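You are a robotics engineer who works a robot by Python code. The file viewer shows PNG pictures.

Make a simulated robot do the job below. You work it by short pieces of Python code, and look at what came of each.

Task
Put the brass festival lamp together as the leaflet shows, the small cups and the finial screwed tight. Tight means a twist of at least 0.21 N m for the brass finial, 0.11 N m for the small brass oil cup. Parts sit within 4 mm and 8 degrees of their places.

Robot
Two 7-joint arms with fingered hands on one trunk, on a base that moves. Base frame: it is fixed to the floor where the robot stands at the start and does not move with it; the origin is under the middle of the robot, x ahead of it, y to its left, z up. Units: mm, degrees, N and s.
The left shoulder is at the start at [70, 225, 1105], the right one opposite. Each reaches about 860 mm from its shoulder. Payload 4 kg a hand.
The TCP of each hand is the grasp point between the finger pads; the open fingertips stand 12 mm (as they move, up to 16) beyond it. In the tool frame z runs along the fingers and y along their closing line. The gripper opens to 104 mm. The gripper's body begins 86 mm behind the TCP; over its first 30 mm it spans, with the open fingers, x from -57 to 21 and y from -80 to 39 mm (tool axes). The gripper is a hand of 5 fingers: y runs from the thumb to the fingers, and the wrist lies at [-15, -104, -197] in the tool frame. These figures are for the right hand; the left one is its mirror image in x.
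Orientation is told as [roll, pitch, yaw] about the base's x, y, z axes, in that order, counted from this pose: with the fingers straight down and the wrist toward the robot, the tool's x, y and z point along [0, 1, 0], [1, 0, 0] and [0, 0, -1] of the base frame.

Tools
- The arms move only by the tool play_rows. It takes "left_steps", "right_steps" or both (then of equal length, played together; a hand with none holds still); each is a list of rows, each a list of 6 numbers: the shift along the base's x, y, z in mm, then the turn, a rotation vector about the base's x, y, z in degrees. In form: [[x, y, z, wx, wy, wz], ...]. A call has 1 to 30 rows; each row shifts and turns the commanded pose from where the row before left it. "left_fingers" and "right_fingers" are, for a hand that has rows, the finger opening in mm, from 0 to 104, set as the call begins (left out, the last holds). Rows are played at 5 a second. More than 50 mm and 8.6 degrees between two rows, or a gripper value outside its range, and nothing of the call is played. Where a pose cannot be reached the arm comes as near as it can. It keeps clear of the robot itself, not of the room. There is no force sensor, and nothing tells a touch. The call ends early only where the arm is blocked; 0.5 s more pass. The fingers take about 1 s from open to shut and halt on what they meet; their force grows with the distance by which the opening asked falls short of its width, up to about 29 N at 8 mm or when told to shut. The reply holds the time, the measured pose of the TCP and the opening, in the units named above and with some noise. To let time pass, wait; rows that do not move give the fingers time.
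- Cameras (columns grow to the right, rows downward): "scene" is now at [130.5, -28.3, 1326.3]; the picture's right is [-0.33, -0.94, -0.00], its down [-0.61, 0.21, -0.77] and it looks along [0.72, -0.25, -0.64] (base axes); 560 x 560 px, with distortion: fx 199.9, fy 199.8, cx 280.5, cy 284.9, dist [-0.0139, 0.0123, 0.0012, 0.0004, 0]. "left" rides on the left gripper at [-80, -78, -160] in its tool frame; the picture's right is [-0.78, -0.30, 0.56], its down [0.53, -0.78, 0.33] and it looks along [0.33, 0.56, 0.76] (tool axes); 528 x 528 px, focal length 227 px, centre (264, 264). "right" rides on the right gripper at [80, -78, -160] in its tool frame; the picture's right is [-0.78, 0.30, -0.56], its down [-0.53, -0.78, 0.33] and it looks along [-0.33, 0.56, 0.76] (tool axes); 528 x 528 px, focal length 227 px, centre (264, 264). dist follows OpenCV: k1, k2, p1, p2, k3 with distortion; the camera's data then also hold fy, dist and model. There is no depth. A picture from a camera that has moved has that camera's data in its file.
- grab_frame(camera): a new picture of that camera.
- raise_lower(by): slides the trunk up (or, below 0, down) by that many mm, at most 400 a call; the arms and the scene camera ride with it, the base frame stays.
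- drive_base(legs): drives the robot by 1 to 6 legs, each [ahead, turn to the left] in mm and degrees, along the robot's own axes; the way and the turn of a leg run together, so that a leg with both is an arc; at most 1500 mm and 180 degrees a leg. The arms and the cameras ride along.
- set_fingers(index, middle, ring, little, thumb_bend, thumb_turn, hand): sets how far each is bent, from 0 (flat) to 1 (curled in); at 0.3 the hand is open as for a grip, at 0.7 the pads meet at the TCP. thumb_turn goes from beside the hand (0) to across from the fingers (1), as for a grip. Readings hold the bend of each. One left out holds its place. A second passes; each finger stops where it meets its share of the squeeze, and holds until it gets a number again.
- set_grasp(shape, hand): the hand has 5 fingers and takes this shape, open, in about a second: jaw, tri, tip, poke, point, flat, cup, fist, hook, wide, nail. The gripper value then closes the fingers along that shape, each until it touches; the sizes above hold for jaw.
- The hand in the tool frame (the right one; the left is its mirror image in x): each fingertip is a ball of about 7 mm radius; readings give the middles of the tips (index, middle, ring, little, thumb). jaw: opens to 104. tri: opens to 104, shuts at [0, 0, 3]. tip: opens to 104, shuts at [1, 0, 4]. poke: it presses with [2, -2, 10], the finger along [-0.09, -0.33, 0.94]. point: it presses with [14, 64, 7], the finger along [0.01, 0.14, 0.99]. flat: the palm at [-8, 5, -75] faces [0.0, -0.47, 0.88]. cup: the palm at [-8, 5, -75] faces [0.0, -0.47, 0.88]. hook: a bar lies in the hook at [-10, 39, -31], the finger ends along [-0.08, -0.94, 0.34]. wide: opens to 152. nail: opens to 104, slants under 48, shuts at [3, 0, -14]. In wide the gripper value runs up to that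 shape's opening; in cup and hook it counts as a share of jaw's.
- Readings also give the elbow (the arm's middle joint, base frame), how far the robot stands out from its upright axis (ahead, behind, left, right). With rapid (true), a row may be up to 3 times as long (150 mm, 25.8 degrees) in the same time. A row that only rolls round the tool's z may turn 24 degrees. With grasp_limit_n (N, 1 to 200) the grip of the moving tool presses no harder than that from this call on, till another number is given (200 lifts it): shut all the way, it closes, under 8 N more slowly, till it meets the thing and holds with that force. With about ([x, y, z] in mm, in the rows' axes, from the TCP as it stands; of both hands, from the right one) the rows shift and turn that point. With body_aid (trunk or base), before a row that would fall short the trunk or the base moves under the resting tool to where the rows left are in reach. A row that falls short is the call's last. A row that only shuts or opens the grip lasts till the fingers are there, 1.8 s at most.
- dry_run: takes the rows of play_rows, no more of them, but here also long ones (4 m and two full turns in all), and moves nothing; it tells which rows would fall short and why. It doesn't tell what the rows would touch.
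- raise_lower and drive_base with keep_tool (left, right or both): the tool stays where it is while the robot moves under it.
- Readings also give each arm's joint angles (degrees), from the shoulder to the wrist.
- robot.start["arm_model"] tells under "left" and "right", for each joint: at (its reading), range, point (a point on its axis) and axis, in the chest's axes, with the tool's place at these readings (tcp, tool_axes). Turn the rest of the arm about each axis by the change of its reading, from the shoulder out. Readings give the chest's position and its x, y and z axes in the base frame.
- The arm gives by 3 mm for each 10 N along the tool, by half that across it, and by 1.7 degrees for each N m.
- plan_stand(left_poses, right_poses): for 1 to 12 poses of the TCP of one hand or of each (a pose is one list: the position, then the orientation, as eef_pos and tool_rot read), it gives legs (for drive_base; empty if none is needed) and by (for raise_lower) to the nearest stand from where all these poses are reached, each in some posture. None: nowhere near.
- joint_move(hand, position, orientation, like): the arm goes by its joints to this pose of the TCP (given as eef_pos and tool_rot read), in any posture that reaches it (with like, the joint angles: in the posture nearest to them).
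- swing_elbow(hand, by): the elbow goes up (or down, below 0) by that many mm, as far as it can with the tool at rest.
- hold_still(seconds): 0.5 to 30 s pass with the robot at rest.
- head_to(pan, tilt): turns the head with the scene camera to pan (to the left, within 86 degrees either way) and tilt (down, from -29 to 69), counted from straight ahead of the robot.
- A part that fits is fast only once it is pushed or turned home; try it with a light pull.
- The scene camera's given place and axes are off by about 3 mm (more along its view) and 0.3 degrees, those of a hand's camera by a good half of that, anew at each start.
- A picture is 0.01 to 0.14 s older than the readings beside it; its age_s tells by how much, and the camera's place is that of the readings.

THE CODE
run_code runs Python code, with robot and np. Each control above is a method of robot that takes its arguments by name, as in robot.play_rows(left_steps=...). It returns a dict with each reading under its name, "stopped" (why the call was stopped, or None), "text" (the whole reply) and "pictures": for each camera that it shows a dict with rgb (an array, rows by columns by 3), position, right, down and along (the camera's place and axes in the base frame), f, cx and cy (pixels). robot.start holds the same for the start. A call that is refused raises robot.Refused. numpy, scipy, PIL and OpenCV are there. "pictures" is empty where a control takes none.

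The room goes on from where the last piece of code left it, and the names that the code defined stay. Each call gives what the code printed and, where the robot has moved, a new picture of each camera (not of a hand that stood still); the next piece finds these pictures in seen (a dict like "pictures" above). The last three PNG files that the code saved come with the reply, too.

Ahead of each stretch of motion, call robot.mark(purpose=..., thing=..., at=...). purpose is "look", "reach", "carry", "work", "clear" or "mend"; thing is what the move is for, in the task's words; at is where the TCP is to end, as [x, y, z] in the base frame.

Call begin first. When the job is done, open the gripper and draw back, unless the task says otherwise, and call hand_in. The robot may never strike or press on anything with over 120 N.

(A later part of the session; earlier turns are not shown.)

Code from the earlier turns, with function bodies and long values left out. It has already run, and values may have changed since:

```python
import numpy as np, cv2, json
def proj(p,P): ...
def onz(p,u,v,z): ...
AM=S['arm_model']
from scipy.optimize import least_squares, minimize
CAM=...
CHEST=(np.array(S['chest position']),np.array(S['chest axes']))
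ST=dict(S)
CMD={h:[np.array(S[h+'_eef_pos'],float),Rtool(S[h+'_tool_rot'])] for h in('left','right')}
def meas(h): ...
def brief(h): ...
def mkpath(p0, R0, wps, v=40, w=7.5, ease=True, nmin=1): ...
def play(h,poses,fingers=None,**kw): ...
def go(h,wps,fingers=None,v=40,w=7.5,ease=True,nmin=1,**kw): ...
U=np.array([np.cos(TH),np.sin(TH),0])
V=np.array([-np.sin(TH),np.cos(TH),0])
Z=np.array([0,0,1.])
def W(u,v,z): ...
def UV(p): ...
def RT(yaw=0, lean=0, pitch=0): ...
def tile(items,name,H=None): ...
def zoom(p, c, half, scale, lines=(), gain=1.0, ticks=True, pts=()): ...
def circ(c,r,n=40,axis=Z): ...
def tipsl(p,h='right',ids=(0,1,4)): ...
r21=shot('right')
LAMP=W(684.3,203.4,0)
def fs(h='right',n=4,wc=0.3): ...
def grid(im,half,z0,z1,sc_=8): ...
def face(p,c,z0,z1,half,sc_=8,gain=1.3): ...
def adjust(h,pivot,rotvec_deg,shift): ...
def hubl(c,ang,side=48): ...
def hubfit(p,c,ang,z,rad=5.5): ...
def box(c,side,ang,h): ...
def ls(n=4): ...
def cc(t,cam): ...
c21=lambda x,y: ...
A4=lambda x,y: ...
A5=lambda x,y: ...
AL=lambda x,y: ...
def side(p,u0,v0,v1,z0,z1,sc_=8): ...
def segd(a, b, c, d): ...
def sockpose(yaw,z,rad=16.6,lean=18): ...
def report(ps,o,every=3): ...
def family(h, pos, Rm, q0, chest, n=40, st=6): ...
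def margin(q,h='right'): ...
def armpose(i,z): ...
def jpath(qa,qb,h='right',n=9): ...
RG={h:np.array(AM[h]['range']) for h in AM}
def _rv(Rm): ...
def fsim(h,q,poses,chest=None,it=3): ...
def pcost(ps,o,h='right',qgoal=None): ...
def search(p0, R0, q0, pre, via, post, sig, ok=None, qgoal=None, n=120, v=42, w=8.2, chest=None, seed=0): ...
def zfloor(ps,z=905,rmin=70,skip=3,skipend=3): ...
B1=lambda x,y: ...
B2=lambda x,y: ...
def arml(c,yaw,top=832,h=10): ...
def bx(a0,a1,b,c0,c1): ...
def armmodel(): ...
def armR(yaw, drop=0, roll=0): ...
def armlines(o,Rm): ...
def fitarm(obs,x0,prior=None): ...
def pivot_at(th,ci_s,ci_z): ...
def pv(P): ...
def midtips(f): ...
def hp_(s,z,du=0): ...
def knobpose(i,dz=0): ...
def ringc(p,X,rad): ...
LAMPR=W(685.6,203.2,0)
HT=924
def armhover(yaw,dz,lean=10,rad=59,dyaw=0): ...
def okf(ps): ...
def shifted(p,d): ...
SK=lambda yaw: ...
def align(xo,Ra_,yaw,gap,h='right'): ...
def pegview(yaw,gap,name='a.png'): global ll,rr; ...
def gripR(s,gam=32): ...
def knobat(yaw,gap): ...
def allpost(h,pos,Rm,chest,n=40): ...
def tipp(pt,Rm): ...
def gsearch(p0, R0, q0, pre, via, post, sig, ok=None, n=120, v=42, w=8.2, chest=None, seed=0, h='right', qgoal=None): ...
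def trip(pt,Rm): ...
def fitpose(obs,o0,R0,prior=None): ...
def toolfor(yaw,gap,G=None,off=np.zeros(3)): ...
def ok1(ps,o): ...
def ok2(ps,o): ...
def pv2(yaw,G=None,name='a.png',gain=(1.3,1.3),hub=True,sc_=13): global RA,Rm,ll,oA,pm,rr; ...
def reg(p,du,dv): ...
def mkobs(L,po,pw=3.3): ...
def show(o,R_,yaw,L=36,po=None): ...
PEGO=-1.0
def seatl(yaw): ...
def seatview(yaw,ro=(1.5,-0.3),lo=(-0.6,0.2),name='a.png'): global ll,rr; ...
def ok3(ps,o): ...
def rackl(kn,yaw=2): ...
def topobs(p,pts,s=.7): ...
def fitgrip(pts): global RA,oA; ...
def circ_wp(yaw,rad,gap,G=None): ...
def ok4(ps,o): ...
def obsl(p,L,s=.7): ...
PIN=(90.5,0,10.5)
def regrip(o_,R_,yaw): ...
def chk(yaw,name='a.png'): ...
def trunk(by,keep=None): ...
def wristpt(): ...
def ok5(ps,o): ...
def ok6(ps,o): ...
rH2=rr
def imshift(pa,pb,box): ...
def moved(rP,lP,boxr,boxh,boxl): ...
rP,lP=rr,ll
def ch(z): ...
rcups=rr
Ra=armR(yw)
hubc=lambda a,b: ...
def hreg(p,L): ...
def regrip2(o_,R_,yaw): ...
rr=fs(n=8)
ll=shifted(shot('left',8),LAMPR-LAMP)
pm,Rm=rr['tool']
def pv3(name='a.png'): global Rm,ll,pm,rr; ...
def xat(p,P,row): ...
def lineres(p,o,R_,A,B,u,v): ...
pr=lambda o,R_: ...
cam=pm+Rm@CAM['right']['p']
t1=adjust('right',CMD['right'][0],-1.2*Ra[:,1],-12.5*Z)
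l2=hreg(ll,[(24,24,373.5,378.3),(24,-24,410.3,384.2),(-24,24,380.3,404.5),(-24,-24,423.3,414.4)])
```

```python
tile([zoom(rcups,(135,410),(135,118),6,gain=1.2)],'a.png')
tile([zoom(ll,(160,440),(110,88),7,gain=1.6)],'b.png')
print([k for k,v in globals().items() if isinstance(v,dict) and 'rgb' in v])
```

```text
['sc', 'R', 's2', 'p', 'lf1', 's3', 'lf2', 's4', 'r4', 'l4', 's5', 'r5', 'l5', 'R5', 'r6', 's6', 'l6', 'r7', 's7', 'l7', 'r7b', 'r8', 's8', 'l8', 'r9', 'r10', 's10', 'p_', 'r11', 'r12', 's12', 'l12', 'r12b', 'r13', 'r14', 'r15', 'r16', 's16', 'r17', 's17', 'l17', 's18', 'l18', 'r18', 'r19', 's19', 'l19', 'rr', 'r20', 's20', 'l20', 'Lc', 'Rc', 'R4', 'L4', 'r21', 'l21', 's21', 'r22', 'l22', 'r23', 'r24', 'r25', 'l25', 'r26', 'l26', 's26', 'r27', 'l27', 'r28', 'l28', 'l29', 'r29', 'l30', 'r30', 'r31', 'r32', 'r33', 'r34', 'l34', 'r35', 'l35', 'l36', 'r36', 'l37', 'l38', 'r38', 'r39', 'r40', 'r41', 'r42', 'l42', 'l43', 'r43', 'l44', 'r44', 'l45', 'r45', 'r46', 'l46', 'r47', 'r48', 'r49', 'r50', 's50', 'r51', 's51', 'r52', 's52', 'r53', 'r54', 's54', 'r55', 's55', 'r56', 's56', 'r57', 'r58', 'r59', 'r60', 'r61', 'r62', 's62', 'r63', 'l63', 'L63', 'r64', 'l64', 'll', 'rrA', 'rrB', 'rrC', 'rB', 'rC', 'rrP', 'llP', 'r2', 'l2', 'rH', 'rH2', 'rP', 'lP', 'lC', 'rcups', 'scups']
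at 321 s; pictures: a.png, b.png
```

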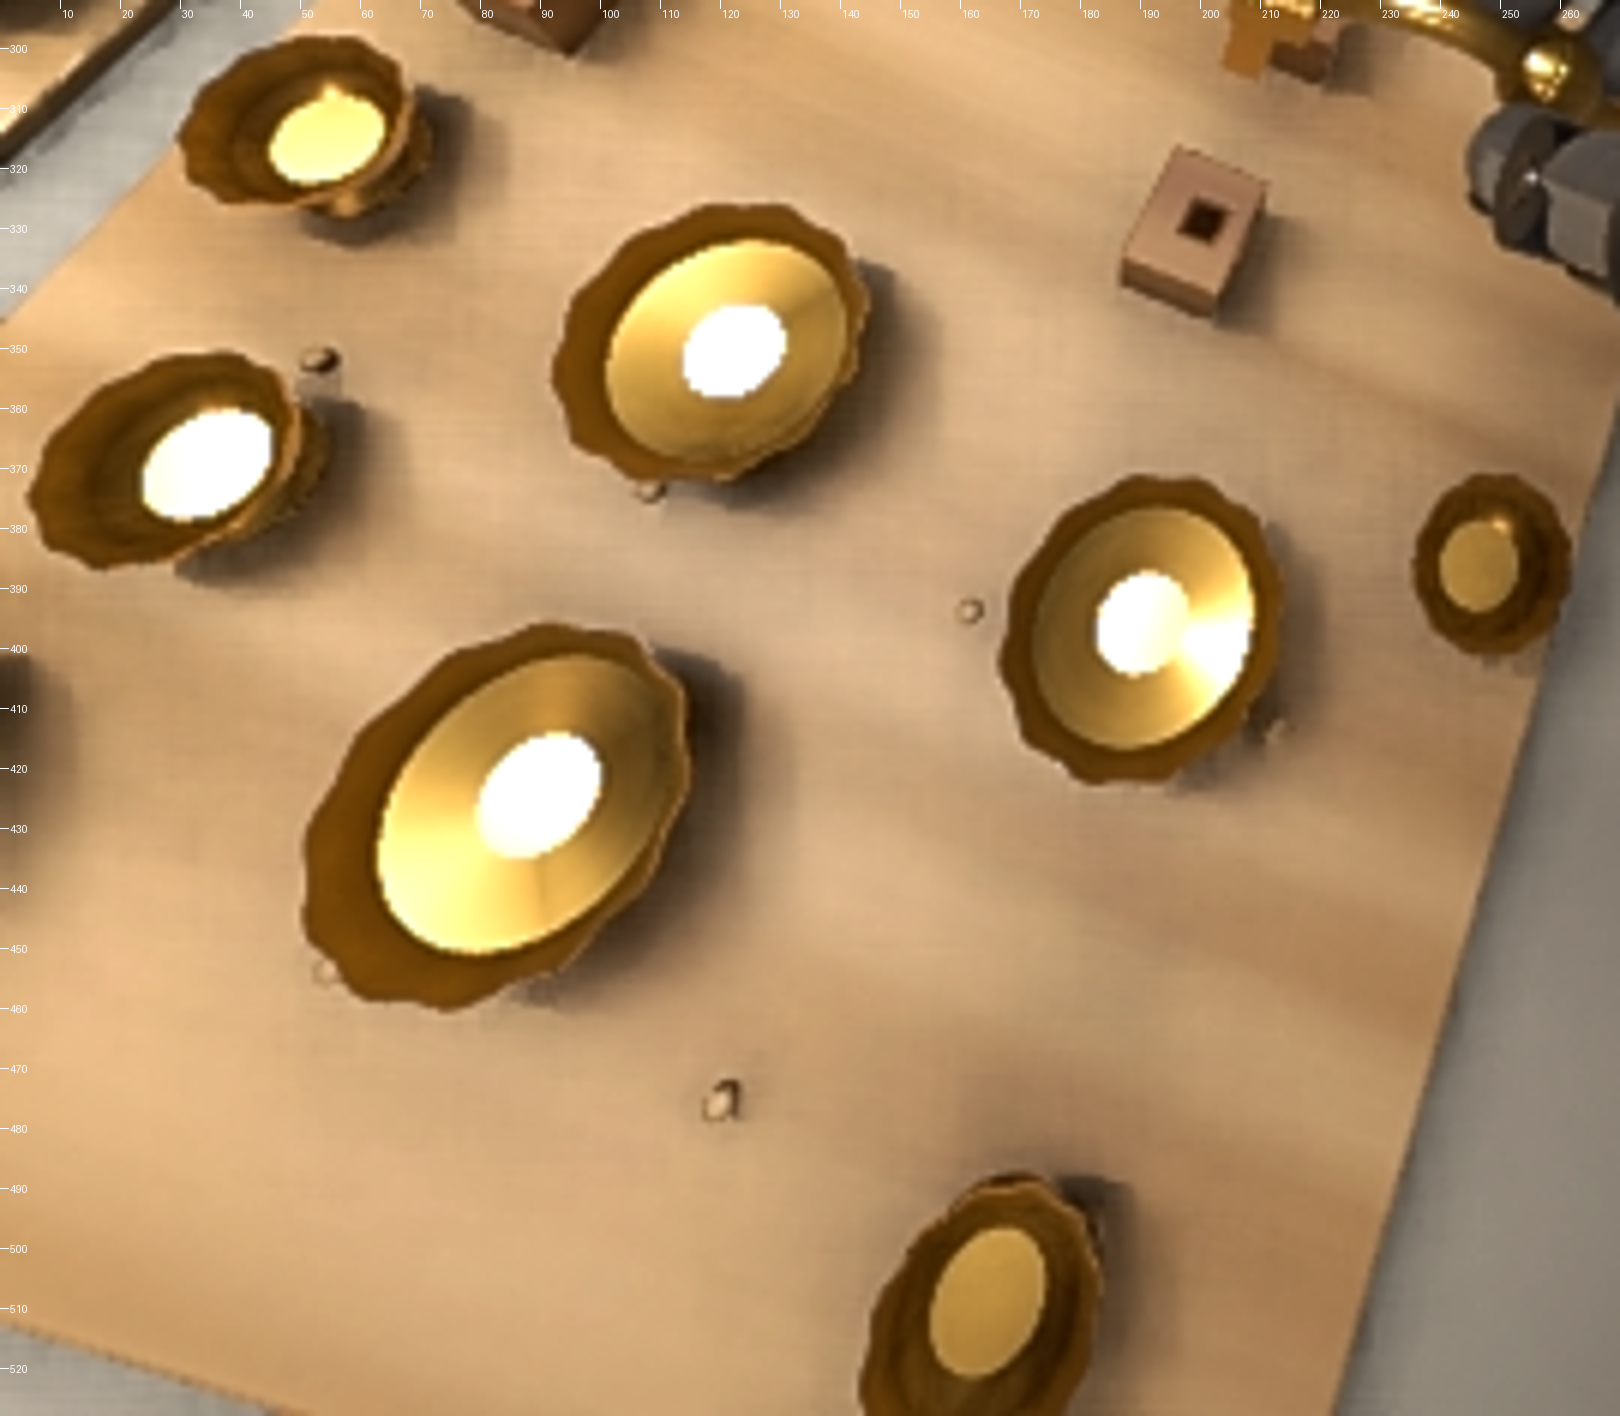

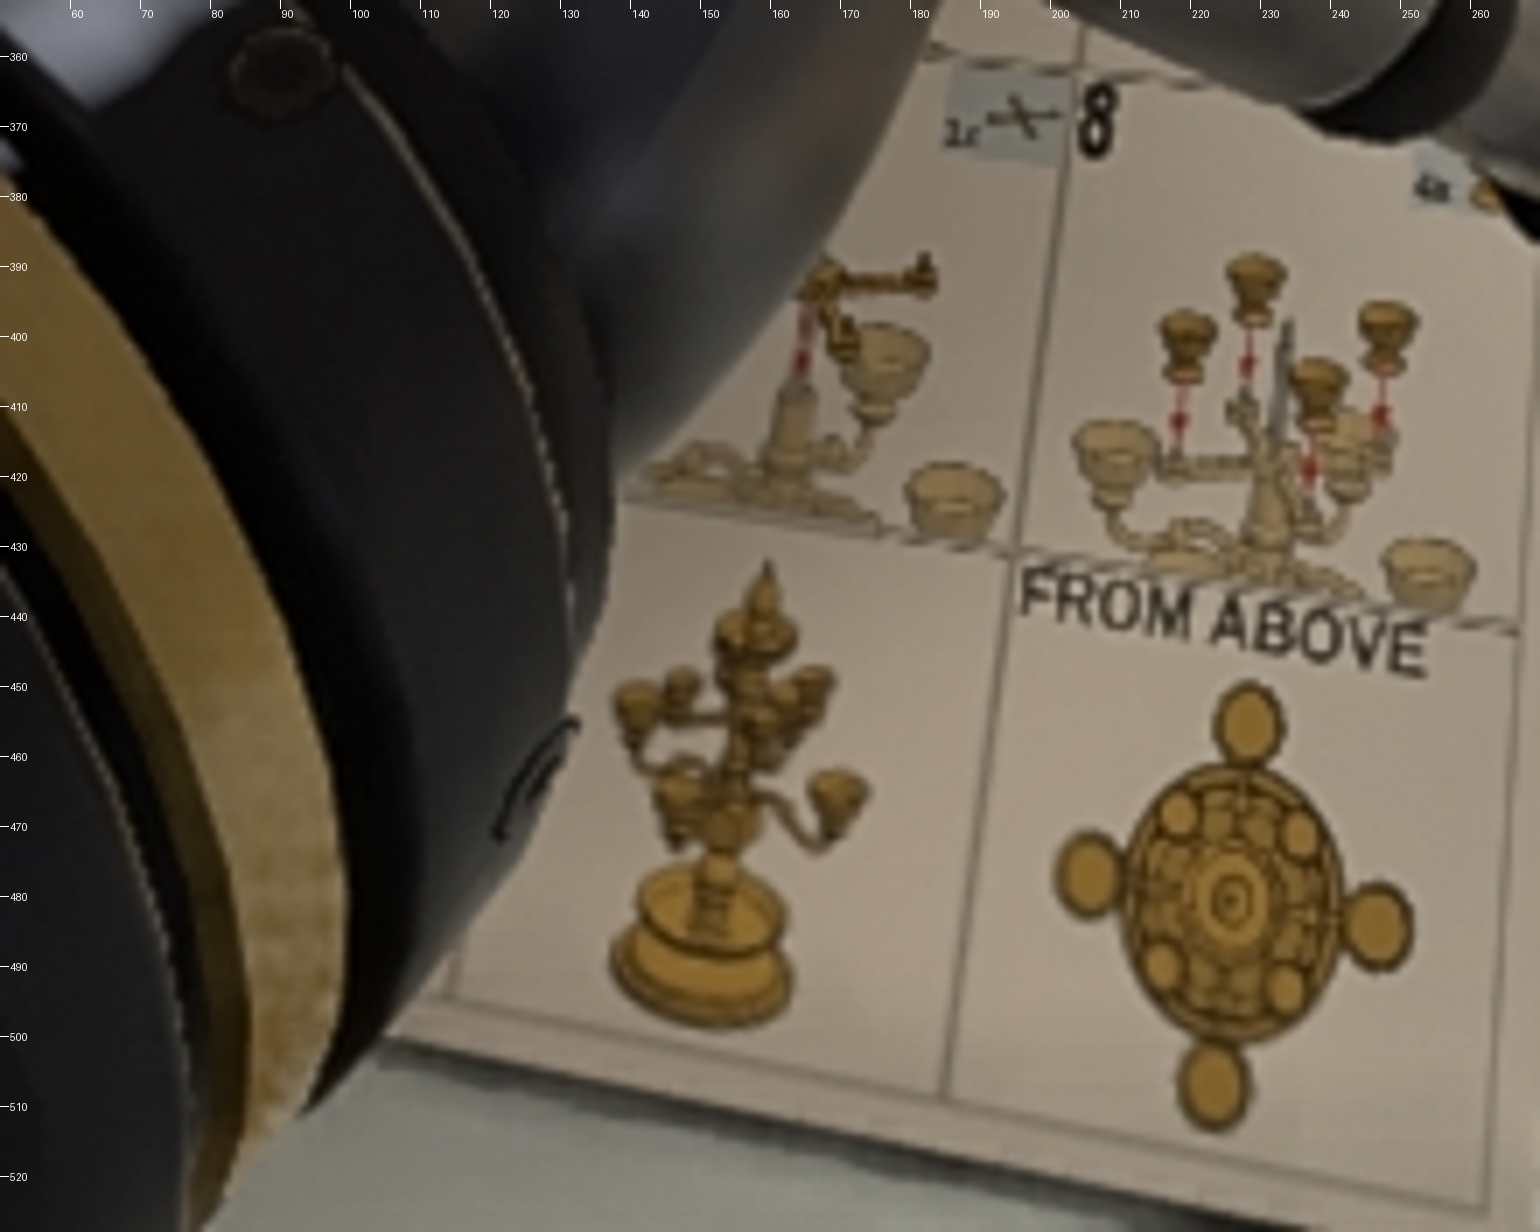

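```python
cups=[W(772,-299,810),W(807,-405,810),W(880,-389,810),W(867,-494,810)]
out=[]
for k,v in list(globals().items()):
    if isinstance(v,dict) and 'rgb' in v and 'position' in v:
        for i,c in enumerate(cups):
            d=c-v['position']
            if d@v['along']<=0: continue
            uv=proj(v,c)
            if 20<uv[0]<508 and 20<uv[1]<508:
                el=np.degrees(np.arcsin(-d[2]/np.linalg.norm(d)));s=np.linalg.norm(proj(v,c+Z)-uv)
                out.append((round(s,2),k,i,round(el),round(np.linalg.norm(d)),uv.round()))
out.sort(key=lambda x:-x[0]);[print(o) for o in out[:25]];
```

```text
(np.float64(0.75), 'r53', 2, 73, 221, array([ 31., 449.]))
(np.float64(0.74), 'r57', 2, 75, 199, array([ 49., 461.]))
(np.float64(0.74), 'rH2', 3, 49, 300, array([339., 453.]))
(np.float64(0.73), 'r51', 2, 75, 224, array([ 60., 492.]))
(np.float64(0.7), 'r48', 2, 74, 206, array([ 61., 438.]))
(np.float64(0.7), 'r49', 2, 74, 206, array([ 61., 438.]))
(np.float64(0.7), 'r52', 2, 73, 224, array([ 31., 432.]))
(np.float64(0.7), 'r54', 2, 74, 220, array([ 38., 450.]))
(np.float64(0.67), 'r21', 0, 36, 426, array([499., 166.]))
(np.float64(0.66), 'r55', 2, 75, 223, array([ 44., 453.]))
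(np.float64(0.58), 'r21', 2, 27, 543, array([465., 123.]))
(np.float64(0.58), 'r56', 2, 77, 218, array([ 61., 455.]))
(np.float64(0.57), 'r58', 2, 74, 256, array([ 41., 425.]))
(np.float64(0.54), 'r50', 3, 70, 260, array([201., 497.]))
(np.float64(0.53), 'r47', 3, 70, 265, array([207., 496.]))
(np.float64(0.51), 'r58', 3, 72, 260, array([169., 490.]))
(np.float64(0.51), 'rH', 2, 67, 264, array([222., 476.]))
(np.float64(0.49), 'r62', 3, 74, 254, array([146., 485.]))
(np.float64(0.43), 'r50', 2, 77, 251, array([ 82., 428.]))
(np.float64(0.43), 'rC', 0, 30, 633, array([407., 322.]))
(np.float64(0.43), 'rP', 0, 31, 633, array([410., 323.]))
(np.float64(0.43), 'rP', 1, 26, 731, array([436., 317.]))
(np.float64(0.42), 'rC', 1, 26, 732, array([431., 316.]))
(np.float64(0.41), 'rP', 2, 26, 739, array([426., 288.]))
(np.float64(0.41), 'rP', 3, 23, 824, array([451., 303.]))
at 321 s; pictures: none, as the robot has not moved
```

```python
tile([zoom(rH2,cups[3],(70,60),7,gain=1.4),zoom(r21,(480,150),(48,60),7,gain=1.4)],'a.png')
tile([zoom(rP,(425,310),(55,40),12,gain=1.5)],'b.png')
print(UV(rH2['position']),UV(r21['position']))
```

```text
[ 858.7 -298.9 1038. ] [ 572.2  -18.9 1060.5]
at 321 s; pictures: a.png, b.png
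```

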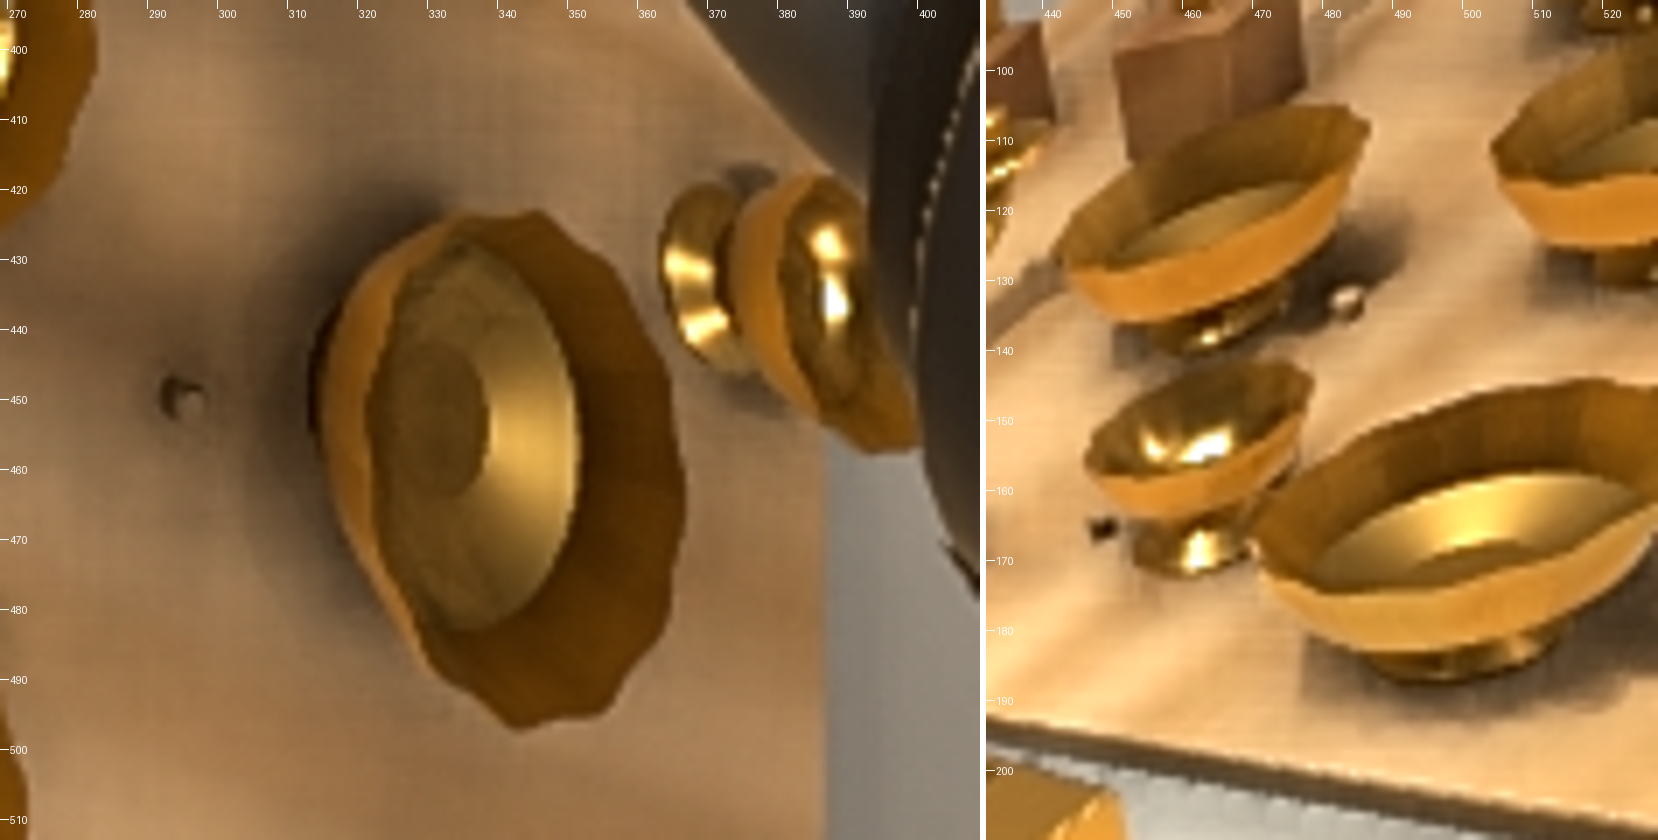

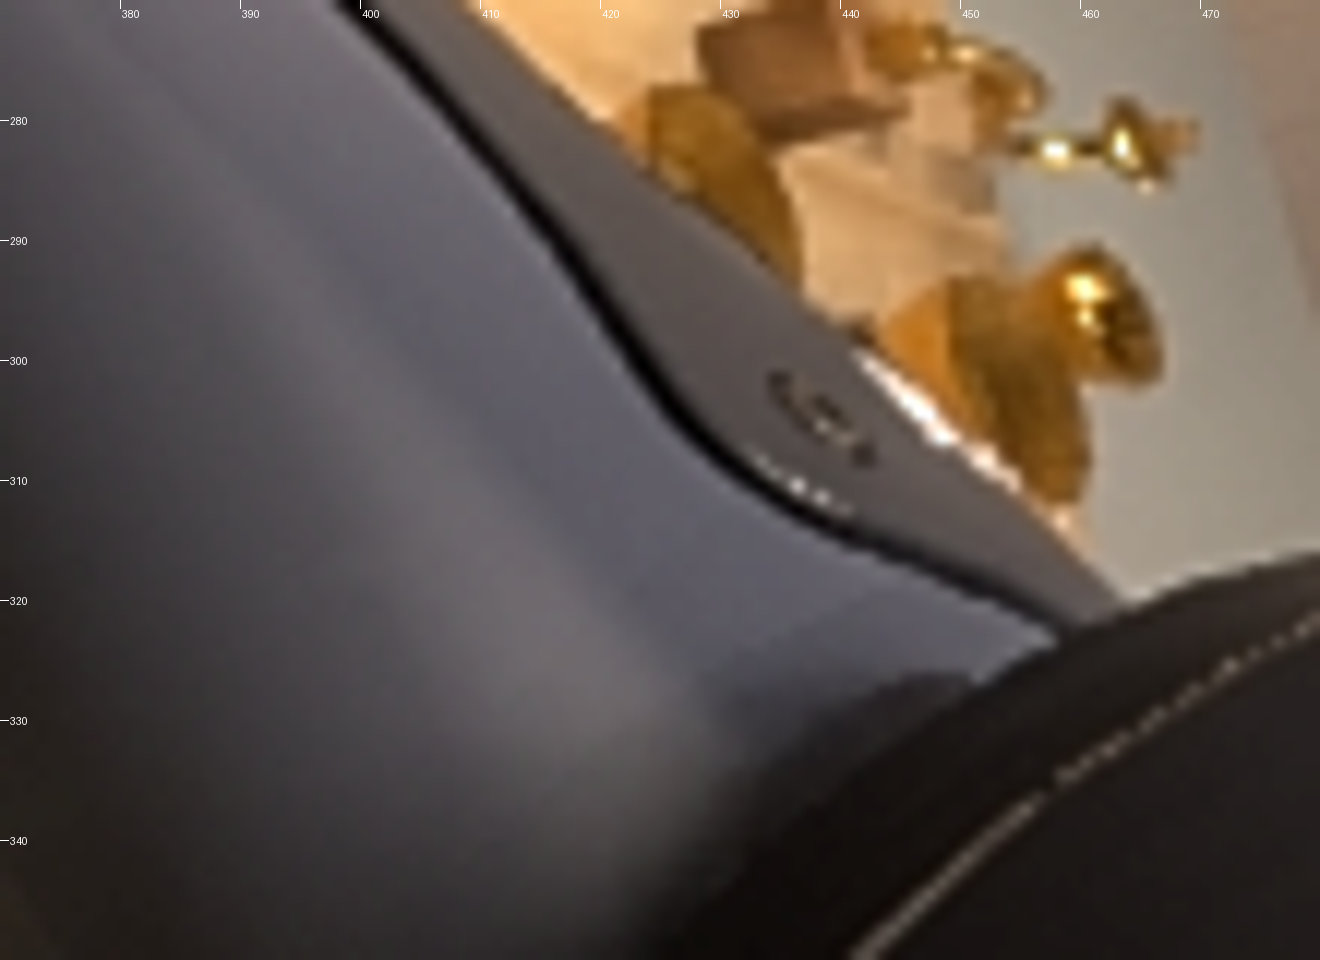

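```python
def ringfit(obs,c0,r0,ax=Z):
    # obs: (pic,u,v) on one circle; returns centre, radius
    def f(x):
        res=[]
        for p,u,v in obs:
            P=proj(p,circ(x[:3],x[3],240,ax));res.append(np.linalg.norm(P-[u,v],axis=1).min())
        return res
    def g(x):
        res=[]
        for p,u,v in obs:
            X=onz(p,u,v,x[2]);res.append(np.linalg.norm((X-x[:3])[:2])-x[3])
        return res
    s=least_squares(g,np.r_[c0,r0]);print(UV(s.x[:3]),round(s.x[3],1),np.round(s.fun,1));return s.x[:3],s.x[3]
c=cups[3]
ringfit([(rcups,182.7,397),(rcups,198,395),(rcups,191,387.2),(rcups,189.5,404.6),(rH2,338.7,453),(rH2,331,441.7),(rH2,332,464),(rH2,336.5,445)],c,9)
ringfit([(rcups,171.7,398),(rcups,208.7,395),(rcups,193,376.5),(rcups,188,416.8),(rH2,351.8,456),(rH2,335,428.3),(rH2,336,483.3),(rH2,347,438),(rH2,347,475)],c,21)
ringfit([(rcups,166.7,402),(rcups,213.5,391),(rcups,194,371.3),(rcups,188,422.2),(rH2,366.7,463),(rH2,340,423.3),(rH2,349,496),(rH2,321,458),(rH2,324.5,478),(rH2,326,434)],c,26)
```

```text
[ 864.3 -489.9  804.4] 9.2 [ 0.2 -0.1 -0.1  0.7  0.  -0.2 -0.8  0.3]
[ 864.1 -490.2  808.3] 21.7 [ 0.5  0.2 -0.3  0.4  0.4 -0.5 -0.5  0.4 -0.6]
[ 864.3 -489.9  823. ] 26.5 [ 0.2  0.  -0.5  0.1  0.4  0.2 -0.6 -0.2  0.3  0. ]
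at 321 s; pictures: none, as the robot has not moved
```

```python
LC=[None,onz(rcups,90,424.3,804.4),onz(rcups,122.4,350.3,804.4),onz(rcups,190.4,395.9,804.4)]
LC[0]=W(769,-297,804.4)
print([UV(c) for c in LC])
PINS={k:SK(y)+armR(y)@np.array([PIN[0]-PEGO,0,0])+(943.5-HT)*Z for k,y in dict(right=-8.2,far=81.8,left=171.8,front=261.8).items()}
print({k:UV(v) for k,v in PINS.items()})
def sh(z): # shoulder in table frame
    return UV(np.array(AM['right']['point'][0])@CHEST[1]+ch(z)[0]) if 'point' in AM['right'] else None
print(AM['right'].keys())
def best(pos,Rm,z,q0=None):
    o=allpost('right',pos,Rm,ch(z),10);rg=RG['right']
    o=[(np.minimum(q-rg[:,0],rg[:,1]-q).min(),q,pts) for q,pts in o if q[5]<0]
    return max(o,key=lambda x:x[0]) if o else None
for z in(1230,1280,1332):
    for i,c in enumerate(LC):
        for y in(-10,20,50):
            b=best(c+13*Z,RT(y,10),z)
            print(z,i,y,None if b is None else (round(b[0]),b[1].round()))
```

```text
[array([ 769. , -297. ,  804.4]), array([ 804.5, -403.3,  804.4]), array([ 880.6, -387. ,  804.4]), array([ 863.7, -490. ,  804.4])]
{'right': array([670.2,  96.2, 943.5]), 'far': array([792.6, 187.8, 943.5]), 'left': array([701. , 310.2, 943.5]), 'front': array([578.6, 218.6, 943.5])}
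dict_keys(['at', 'range', 'point', 'axis', 'slides', 'tcp', 'tool_axes'])
1230 0 -10 (27, array([ 37., 104., -99., 117., -12., -31., 141.]))
1230 0 20 (31, array([-35.,  27.,  49., 106.,  64., -64., -19.]))
1230 0 50 (10, array([ 102.,  112., -137.,   94.,  131.,  -35.,  -64.]))
1230 1 -10 (42, array([-17.,  20.,  65.,  98.,  42., -73., -10.]))
1230 1 20 (22, array([-44.,  43.,  50.,  84.,  87., -56., -34.]))
1230 1 50 (20, array([-46.,  59.,  39.,  67., 115., -65., -71.]))
1230 2 -10 (42, array([ -3.,  25.,  60.,  87.,  33., -73., -11.]))
1230 2 20 (41, array([-25.,  49.,  42.,  71.,  81., -59., -33.]))
1230 2 50 (29, array([-21.,  74.,   0.,  50., 135., -61., -78.]))
1230 3 -10 (50, array([-16.,  38.,  63.,  71.,  52., -65., -18.]))
1230 3 20 (33, array([-33.,  60.,  39.,  49., 107., -58., -55.]))
1230 3 50 None
1280 0 -10 (28, array([-18.,   5.,  54., 110.,  30., -66.,  -4.]))
1280 0 20 (26, array([-40.,  32.,  40.,  99.,  68., -50., -20.]))
1280 0 50 (14, array([-52.,  59.,  26.,  87., 114., -42., -60.]))
1280 1 -10 (44, array([-22.,  21.,  58.,  91.,  46., -60.,  -9.]))
1280 1 20 (23, array([  6.,  21.,  82.,  77.,  34., -92., -63.]))
1280 1 50 (16, array([  1.,  35.,  68.,  59.,  49., -99., -82.]))
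1280 2 -10 (49, array([ -8.,  26.,  54.,  80.,  38., -62., -11.]))
1280 2 20 (42, array([-24.,  52.,  31.,  64.,  90., -50., -40.]))
1280 2 50 (36, array([ -4.,  63.,   3.,  38., 115., -67., -80.]))
1280 3 -10 (47, array([-19.,  39.,  55.,  63.,  59., -54., -20.]))
1280 3 20 (36, array([-22.,  61.,  24.,  38., 115., -55., -65.]))
1280 3 50 None
1332 0 -10 (31, array([-23.,   8.,  47., 101.,  32., -53.,  -1.]))
1332 0 20 (24, array([ 15.,   1.,  87.,  91.,  23., -91., -71.]))
1332 0 50 (18, array([  2.,  14.,  68.,  78.,  41., -97., -79.]))
1332 1 -10 (40, array([-26.,  25.,  49.,  82.,  51., -47.,  -8.]))
1332 1 20 (26, array([-40.,  51.,  26.,  67., 110., -37., -52.]))
1332 1 50 (23, array([  4.,  35.,  69.,  47.,  46., -92., -90.]))
1332 2 -10 (52, array([-10.,  29.,  47.,  70.,  43., -50., -10.]))
1332 2 20 (48, array([-18.,  53.,  18.,  52., 101., -44., -50.]))
1332 2 50 (5, array([ 24.,  57., -33.,   7., 132., -71., -99.]))
1332 3 -10 (50, array([ 15.,  31.,  91.,  52.,  20., -65., -53.]))
1332 3 20 None
1332 3 50 None
at 321 s; pictures: none, as the robot has not moved
```

```python
def leg(st,wps,v=45,w=8,show_=True,name=''):
    p0,R0,q0=st;ps=mkpath(p0,R0,wps,v,w);o=fsim('right',q0,ps);Q=np.array([x[0] for x in o]);rg=RG['right']
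    rod0,rod1=UV(LAMP+900*Z),UV(LAMP+1076*Z)
    fr=min(segd(x[1][3],x[1][5],rod0,rod1) for x in o)
    if show_:print(name,'rows',len(ps),'e',round(max(x[2] for x in o),1),'margin',np.minimum(Q-rg[:,0],rg[:,1]-Q).min(0).round(),'|J6|',np.abs(Q[:,5]).min().round(),'fore-rod',round(fr),'end',Q[-1].round(),'elb',o[-1][1][3].round())
    return (ps[-1][0],ps[-1][1],Q[-1])
LN=8;ZG=816.5
def cupw(i,y): 
    c=LC[i]*[1,1,0];return [(c+(ZG+110)*Z+W(-10,50,0),RT(y,LN)),(c+(ZG+45)*Z,RT(y,LN),25)],[(c+ZG*Z,RT(y,LN),12)],[(c+(ZG+45)*Z,RT(y,LN),20)]
def pinw(k,y):
    c=PINS[k];d=(c-LAMPR)*[1,1,0]
    pre={'far':[(W(800,60,1015),RT(y-5,LN))],'right':[],'left':[(W(780,60,1030),RT(y-10,LN)),(W(795,215,1035),RT(y,LN)),(W(745,295,1025),RT(y,LN))],'front':[(W(590,80,1030),RT(y,LN))]}[k]
    return pre+[(c+(24+30)*Z,RT(y,LN),25)],[(c+16*Z,RT(y,LN),10)],[(c+60*Z,RT(y,LN),20)]+pre[::-1]
st=(CMD['right'][0],CMD['right'][1],np.array(ST['right_joint angles']))
st=leg(st,[(st[0]+30*Z,st[1],15),(W(790,120,1000),RT(70,LN))],name='out')
for i,y,k,yp in((0,38,'left',60),(2,-15,'far',50),(1,-5,'right',40),(3,-10,'front',60)):
    a,b,c=cupw(i,y);st=leg(st,a+b,name=f'cup{i}');st=leg(st,c,show_=False)
    a,b,c=pinw(k,yp);st=leg(st,a+b,name=k);st=leg(st,c,show_=False)
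```

```text
out rows 6 e 0.1 margin [ 97.  55. 104.  41. 101.  48. 170.] |J6| 64.0 fore-rod 143 end [ 31.  45. -34. 103.  63. -67.  -2.] elb [ 656. -264. 1133.]
cup0 rows 17 e 2.5 margin [ 46.  44.  45.  28.  93.  50. 125.] |J6| 1.0 fore-rod 266 end [  32.   87. -102.   85.   55.   21.   35.] elb [ 607. -421. 1301.]
left rows 22 e 0.1 margin [ 77.  43.  49.  24. 107.  46. 122.] |J6| 0.0 fore-rod 77 end [ 45.  20. -60.  91.  36. -63.  33.] elb [ 664. -109. 1116.]
cup2 rows 18 e 0.1 margin [ 71.  46.  73.  23. 109.  59.  23.] |J6| 12.0 fore-rod 310 end [ 12.  83. -73.  73. -16. -12. 149.] elb [ 608. -416. 1275.]
far rows 21 e 0.1 margin [ 81.  53.  73.  27. 112.  53.  35.] |J6| 14.0 fore-rod 162 end [ 43.  40. -57.  98.  43. -58.  35.] elb [ 683. -221. 1147.]
cup1 rows 18 e 85.4 margin [ 79.  40.   1.  22. 100.  62.   1.] |J6| 14.0 fore-rod 303 end [  69.   88. -146.   81.  -64.  -23.  171.] elb [ 608. -421. 1309.]
right rows 27 e 0.1 margin [ 96.  46.  10.   8. 117.  50.   7.] |J6| 12.0 fore-rod 231 end [ 56.  58. -92. 130.  20. -61.  84.] elb [ 696. -295. 1225.]
cup3 rows 21 e 256.7 margin [ 59.  40.   1.   7. 123.  51.  61.] |J6| 0.0 fore-rod 262 end [ 111.  101. -146.   64.   41.   12.   81.] elb [ 559. -449. 1299.]
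front rows 26 e 83.9 margin [ 77.  35.   1.   1. 115.  56.  79.] |J6| 1.0 fore-rod 173 end [  79.   30. -115.  122.   24.  -57.   93.] elb [ 740. -121. 1267.]
at 321 s; pictures: none, as the robot has not moved
```

```python
pm,Rm=meas('right');print([(Rm.T@(np.array(t)-pm)).round(1) for t in ST['right_fingertips']])
def okc(zmin=900,zl=1000,rl=200,skip=(2,2)):
    def f(ps,o):
        P=np.array([p for p,_ in ps]);n=len(P);I=slice(skip[0],n-skip[1]);r=np.linalg.norm((P-LAMP)[:,:2],axis=1)
        zm=np.where(r<rl,zl,zmin)
        tilt=np.array([np.degrees(np.arccos(-Rm[2,2])) for _,Rm in ps])
        rod0,rod1=UV(LAMP+900*Z),UV(LAMP+1076*Z);fr=min(segd(x[1][3],x[1][5],rod0,rod1) for x in o)
        return np.clip(zm-P[:,2],0,None)[I].sum()*2+np.linalg.norm(np.diff(P,axis=0),axis=1).sum()*0.06+np.clip(95-r,0,None)[I].sum()*3+np.clip(tilt-28,0,None).sum()+np.clip(75-fr,0,None)*5
    return f
def goodq(pos,Rm,j6=-70):
    o=[x for x in allpost('right',pos,Rm,CHEST,12) if x[0][5]<0]
    fam=family('right',pos,Rm,o[0][0],CHEST);rg=RG['right']
    sc=lambda x:-min(np.minimum(x[0]-rg[:,0],rg[:,1]-x[0]).min(),35)+abs(x[0][5]-j6)*0.4+np.clip(15-x[0][1],0,None)
    return min(fam,key=sc)[0]
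for i,y in((0,38),(0,-70),(2,-15),(2,-35),(1,-5),(1,-30),(3,-10),(3,-30)):print(i,y,goodq(LC[i]*[1,1,0]+ZG*Z,RT(y,LN)).round())
for k in PINS:
    for y in(0,30,60):print(k,y,goodq(PINS[k]+16*Z,RT(y,LN)).round())
```

```text
[array([ 594.5, -354.1,  979.5]), array([ 609.9, -360.8,  982.4]), array([ 611.4, -381.5, 1052. ]), array([ 621.6, -387. , 1056.7]), array([ 592.2, -377. ,  980.4])]
0 38 [-21.  23.  46.  85.  65. -69. -55.]
0 -70 [-21.  17.  23. 103. -14. -80.  92.]
2 -15 [ 42.  15. 108.  73.  -7. -64. -64.]
2 -35 [ -0.  16.  55.  78.   8. -54.  15.]
1 -5 [ -8.  15.  67.  81.  39. -63. -32.]
1 -30 [-19.  16.  52.  89.  22. -52.  16.]
3 -10 [ 29.  32. 109.  54.  -1. -67. -67.]
3 -30 [ 27.  23. 100.  63.  -0. -57. -41.]
right 0 [  89.   33. -130.  129.   31.  -86.  149.]
right 30 [ 60.  55. -98. 131.  17. -70.  97.]
right 60 [  5.  40. -25. 126.  37. -70.  17.]
far 0 [  82.   32. -112.  100.   38.  -74.  122.]
far 30 [ 38.  35. -52. 102.  25. -70.  57.]
far 60 [ 28.  26. -28.  95.  42. -70.   4.]
left 0 [  80.    8. -109.   87.   43.  -82.  128.]
left 30 [ 68.  20. -95.  94.  31. -69.  93.]
left 60 [ 37.  15. -48.  91.  30. -69.  25.]
front 0 [   2.   -7.  -45.  115.  -39. -101.   65.]
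front 30 [  87.   15. -125.  122.   30.  -78.  132.]
front 60 [ 42.  33. -76. 122.  23. -70.  59.]
at 321 s; pictures: none, as the robot has not moved
```

```python
print(ST['right_fingertips'])
p0,R0=CMD['right'];q0=np.array(ST['right_joint angles'])
c=LC[0]*[1,1,0];y=38;qg=goodq(c+ZG*Z,RT(y,LN))
pre=[(p0+28*Z,R0,14)];post=[(c+(ZG+45)*Z,RT(y,LN),30)]
import time;t0=time.time()
wps,ps,o=gsearch(p0,R0,q0,pre,[(W(760,60,990),RT(55,LN)),(W(730,-170,920),RT(30,LN))],post,(35,12),okc(890,985,180,(3,2)),n=250,qgoal=qg)
report(ps,o,2);print(time.time()-t0)
```

```text
[[7.6, 10.4, 4.0], [-9.3, 11.2, 2.3], [-24.8, -4.8, -66.8], [-36.7, -5.1, -70.7], [-0.5, -11.2, 3.1]]
cost 94.0 rows 22
[740. 196. 942.] yaw 76 [ 32.  32. -43.  98.  50. -64.  -1.] elb [ 645. -203. 1097.] fore-rod 143 cam-rod 78 e 0.1
[749. 184. 973.] yaw 74 [ 33.  35. -41. 102.  52. -66.   1.] elb [ 651. -216. 1107.] fore-rod 172 cam-rod 102 e 0.0
[ 789.  129. 1019.] yaw 66 [ 28.  45. -31. 108.  57. -63.   5.] elb [ 648. -274. 1129.] fore-rod 254 cam-rod 169 e 0.0
[ 828.   74. 1063.] yaw 57 [ 23.  55. -21. 111.  65. -58.   7.] elb [ 640. -325. 1159.] fore-rod 331 cam-rod 240 e 0.0
[ 818.   -8. 1065.] yaw 58 [ 11.  69. -13. 114.  76. -56.   3.] elb [ 619. -387. 1216.] fore-rod 391 cam-rod 300 e 0.1
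[ 808.  -89. 1066.] yaw 59 [-16.  72.  16. 115.  84. -62.  -7.] elb [ 582. -422. 1237.] fore-rod 450 cam-rod 362 e 0.2
[ 798. -171. 1068.] yaw 59 [-30.  66.  37. 113.  86. -75. -17.] elb [ 543. -436. 1218.] fore-rod 509 cam-rod 423 e 0.1
[ 791. -211. 1030.] yaw 55 [-35.  58.  41. 111.  82. -75. -23.] elb [ 502. -437. 1188.] fore-rod 530 cam-rod 443 e 0.0
[ 784. -238.  978.] yaw 50 [-37.  50.  41. 108.  79. -70. -28.] elb [ 464. -431. 1161.] fore-rod 545 cam-rod 455 e 0.0
[ 777. -264.  926.] yaw 45 [-38.  43.  40. 102.  77. -64. -33.] elb [ 433. -420. 1139.] fore-rod 565 cam-rod 474 e 0.0
[ 771. -290.  874.] yaw 39 [-37.  37.  38.  95.  79. -58. -41.] elb [ 411. -405. 1119.] fore-rod 592 cam-rod 498 e 0.0
[ 769. -297.  862.] yaw 38 [-37.  36.  38.  92.  79. -57. -43.] elb [ 408. -400. 1114.] fore-rod 599 cam-rod 504 e 0.0
14.427732706069946
at 321 s; pictures: none, as the robot has not moved
```

```python
robot.mark(purpose='clear',thing='fourth S-arm',at=(p0+28*Z).round().tolist())
go('right',[(p0+1.5*Z,R0)],fingers=28,nmin=3)
ps=mkpath(*CMD['right'],wps,42,8.2)
play('right',ps[:2])
robot.mark(purpose='reach',thing='first large cup',at=(c+ZG*Z).round().tolist())
play('right',ps[2:],fingers=72);brief('right')
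rr=fs();pm,Rm=rr['tool']
CUP=[(26.5,30),(21.7,15.3),(9.2,11.4),(13.5,0)]
def cupl(c0,prof=CUP,ax=Z): return [circ(c0+h*ax,r,40,ax) for r,h in prof]
tile([zoom(rr,c+815*Z,(80,70),7,gain=1.2,lines=cupl(c+793*Z)+tipsl(rr))],'a.png')
print(ST['right_fingertips'])
```

```text
right t 322.5 pos [766.0, 39.1, 934.9] rot [4.4, 0.4, 63.8] w 30.0 q [31.5, 32.3, -43.3, 97.5, 49.6, -62.8, -1.5] err [ 1.3 -1.9 -1.6] [-0.   0.  -0.1] stopped None
right t 327.9 pos [693.6, -449.2, 859.0] rot [7.9, -0.1, 26.1] w 70.1 q [-36.7, 36.5, 37.6, 91.6, 80.0, -55.7, -43.5] err [ 1.6 -1.2 -2.5] [-0.  -0.1 -0.1] stopped None
[[8.3, 42.9, 3.3], [-9.0, 43.3, 3.6], [-25.4, -7.0, -55.2], [-35.9, -8.7, -61.2], [-0.1, -43.6, 2.4]]
at 328 s; pictures: scene, right, a.png
```

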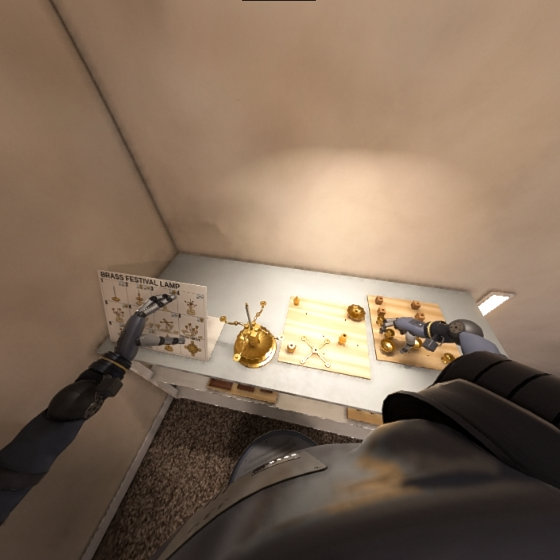

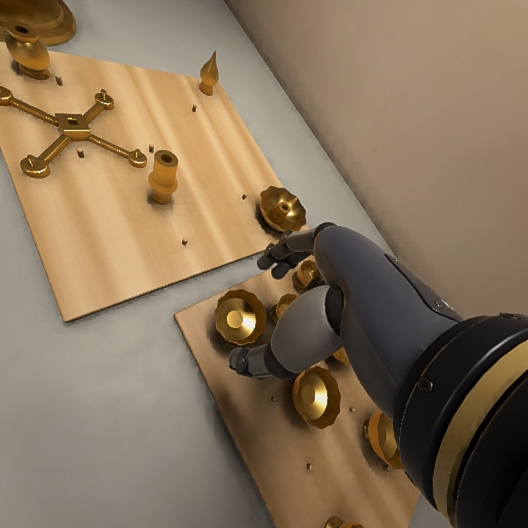

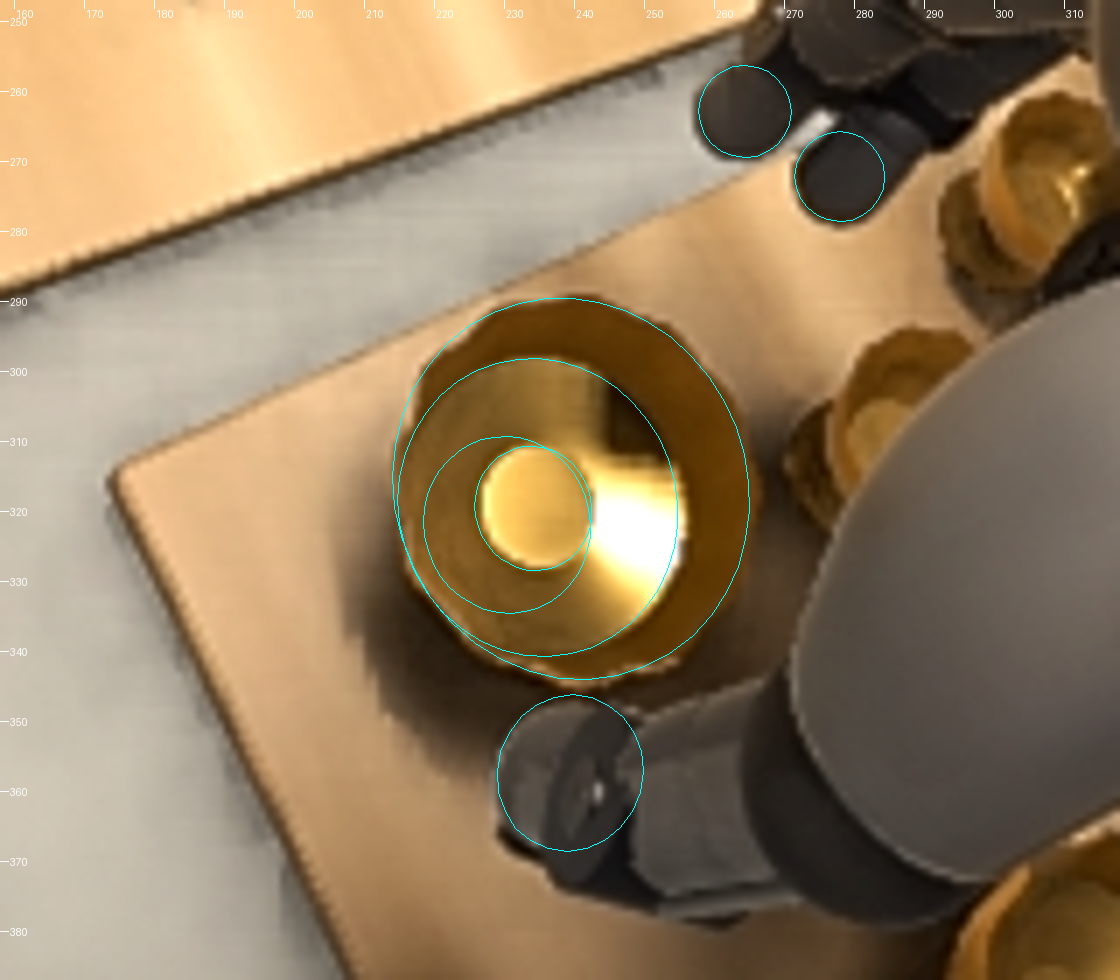

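```python
from scipy.ndimage import map_coordinates
def samp(p,uv):
    g=p['rgb'].astype(float);return np.stack([map_coordinates(g[...,k],[uv[...,1]-.5,uv[...,0]-.5],order=1,mode='nearest') for k in range(3)],-1)
def axof(t): 
    a=Z+np.tan(np.radians(t[0]))*U+np.tan(np.radians(t[1]))*V;return a/np.linalg.norm(a)
def cupfit(p,c0,rings,t0=(0,0),sz=0.01,st=0.01,win=2.5,mask=None,it=4,quiet=False):
    # rings: (r,h[,weight]); c0: centre of the foot; sz, st: prior widths of height and tilt
    x=np.r_[c0,t0].astype(float);x0=x.copy();n=72
    for k in range(it):
        ax=axof(x[3:]);E=[]
        for j,rg in enumerate(rings):
            r,h=rg[:2];P=proj(p,circ(x[:3]+h*ax,r,n,ax))[:-1];Tn=np.roll(P,-1,0)-np.roll(P,1,0);N=np.c_[Tn[:,1],-Tn[:,0]];N/=np.linalg.norm(N,axis=1)[:,None]
            s=np.arange(-win,win+.01,.125);col=np.sqrt(samp(p,P[:,None]+s[None,:,None]*N[:,None]));g=np.linalg.norm(col[:,4:]-col[:,:-4],axis=2)
            kk=g.argmax(1);gm=g.max(1)
            for i in range(n):
                if 0<kk[i]<g.shape[1]-1 and gm[i]>0.35 and (mask is None or mask(j,P[i])):
                    w=np.clip(g[i]-0.6*gm[i],0,None)*(np.abs(np.arange(g.shape[1])-kk[i])<9);E.append((j,i,P[i]+N[i]*(w*s[2:-2]).sum()/w.sum(),N[i],min(gm[i],1.2)*(rg[2] if len(rg)>2 else 1)))
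        J=np.array([e[0] for e in E]);I=np.array([e[1] for e in E]);Q=np.array([e[2] for e in E]);N=np.array([e[3] for e in E]);Wt=np.array([e[4] for e in E])
        def f(y):
            ax=axof(y[3:5]);PP=np.array([proj(p,circ(y[:3]+rg[1]*ax,rg[0]+y[5+j],n,ax))[:-1] for j,rg in enumerate(rings)])
            return np.r_[((PP[J,I]-Q)*N).sum(1)*Wt,(y[2]-x0[2])/sz*.5,(y[3:5]-x0[3:])/st*.5,y[5:]/0.3]
        o=least_squares(f,np.r_[x,np.zeros(len(rings))],loss='cauchy',f_scale=0.4);x=o.x[:5];win=max(1.5,win*0.75)
    if not quiet:print('cup',UV(x[:3]),'tilt',x[3:].round(1),'dr',o.x[5:].round(1),'n',len(E),'res',np.median(np.abs(o.fun)).round(2))
    return x[:3],axof(x[3:])
RINGS=[(26.5,30,.6),(21.7,15.3),(9.2,11.4)]
c0,ax=cupfit(rr,c+793*Z,RINGS);cupfit(rr,c+793*Z,RINGS,sz=5,st=5)
def lagfree(pos): return pos-(rr['tool'][0]-CMD['right'][0])
Rg=RT(y,LN);pg=c0+22*Z-Rg@np.array([-0.3,1.0,3.2])
go('right',[(lagfree(pg),Rg)],v=12)
rr=fs();pm,Rm=rr['tool'];c0,ax=cupfit(rr,c0,RINGS);print(Rm.T@(c0+22*Z-pm))
tile([zoom(rr,c+815*Z,(80,70),7,gain=1.2,lines=cupl(c0)+tipsl(rr))],'a.png')
```

```text
cup [ 769.6 -297.2  793. ] tilt [-0. -0.] dr [ 0.2  0.4 -0.1] n 186 res 0.25
cup [ 769.3 -297.   794.7] tilt [-1.8 -1.2] dr [-0.   0.1 -0.2] n 198 res 0.23
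right t 329.4 pos [690.9, -450.4, 818.1] rot [7.8, 0.1, 26.3] w 70.1 q [-33.0, 34.6, 33.8, 84.8, 80.4, -53.2, -49.8] err [ 0.9 -2.8 -1.7] [-0.2  0.   0.1] stopped None
cup [ 769.7 -296.6  793. ] tilt [-0. -0.] dr [ 0.   0.3 -0.2] n 186 res 0.29
[0.5 3.1 3.5]
at 329 s; pictures: scene, right, a.png
```

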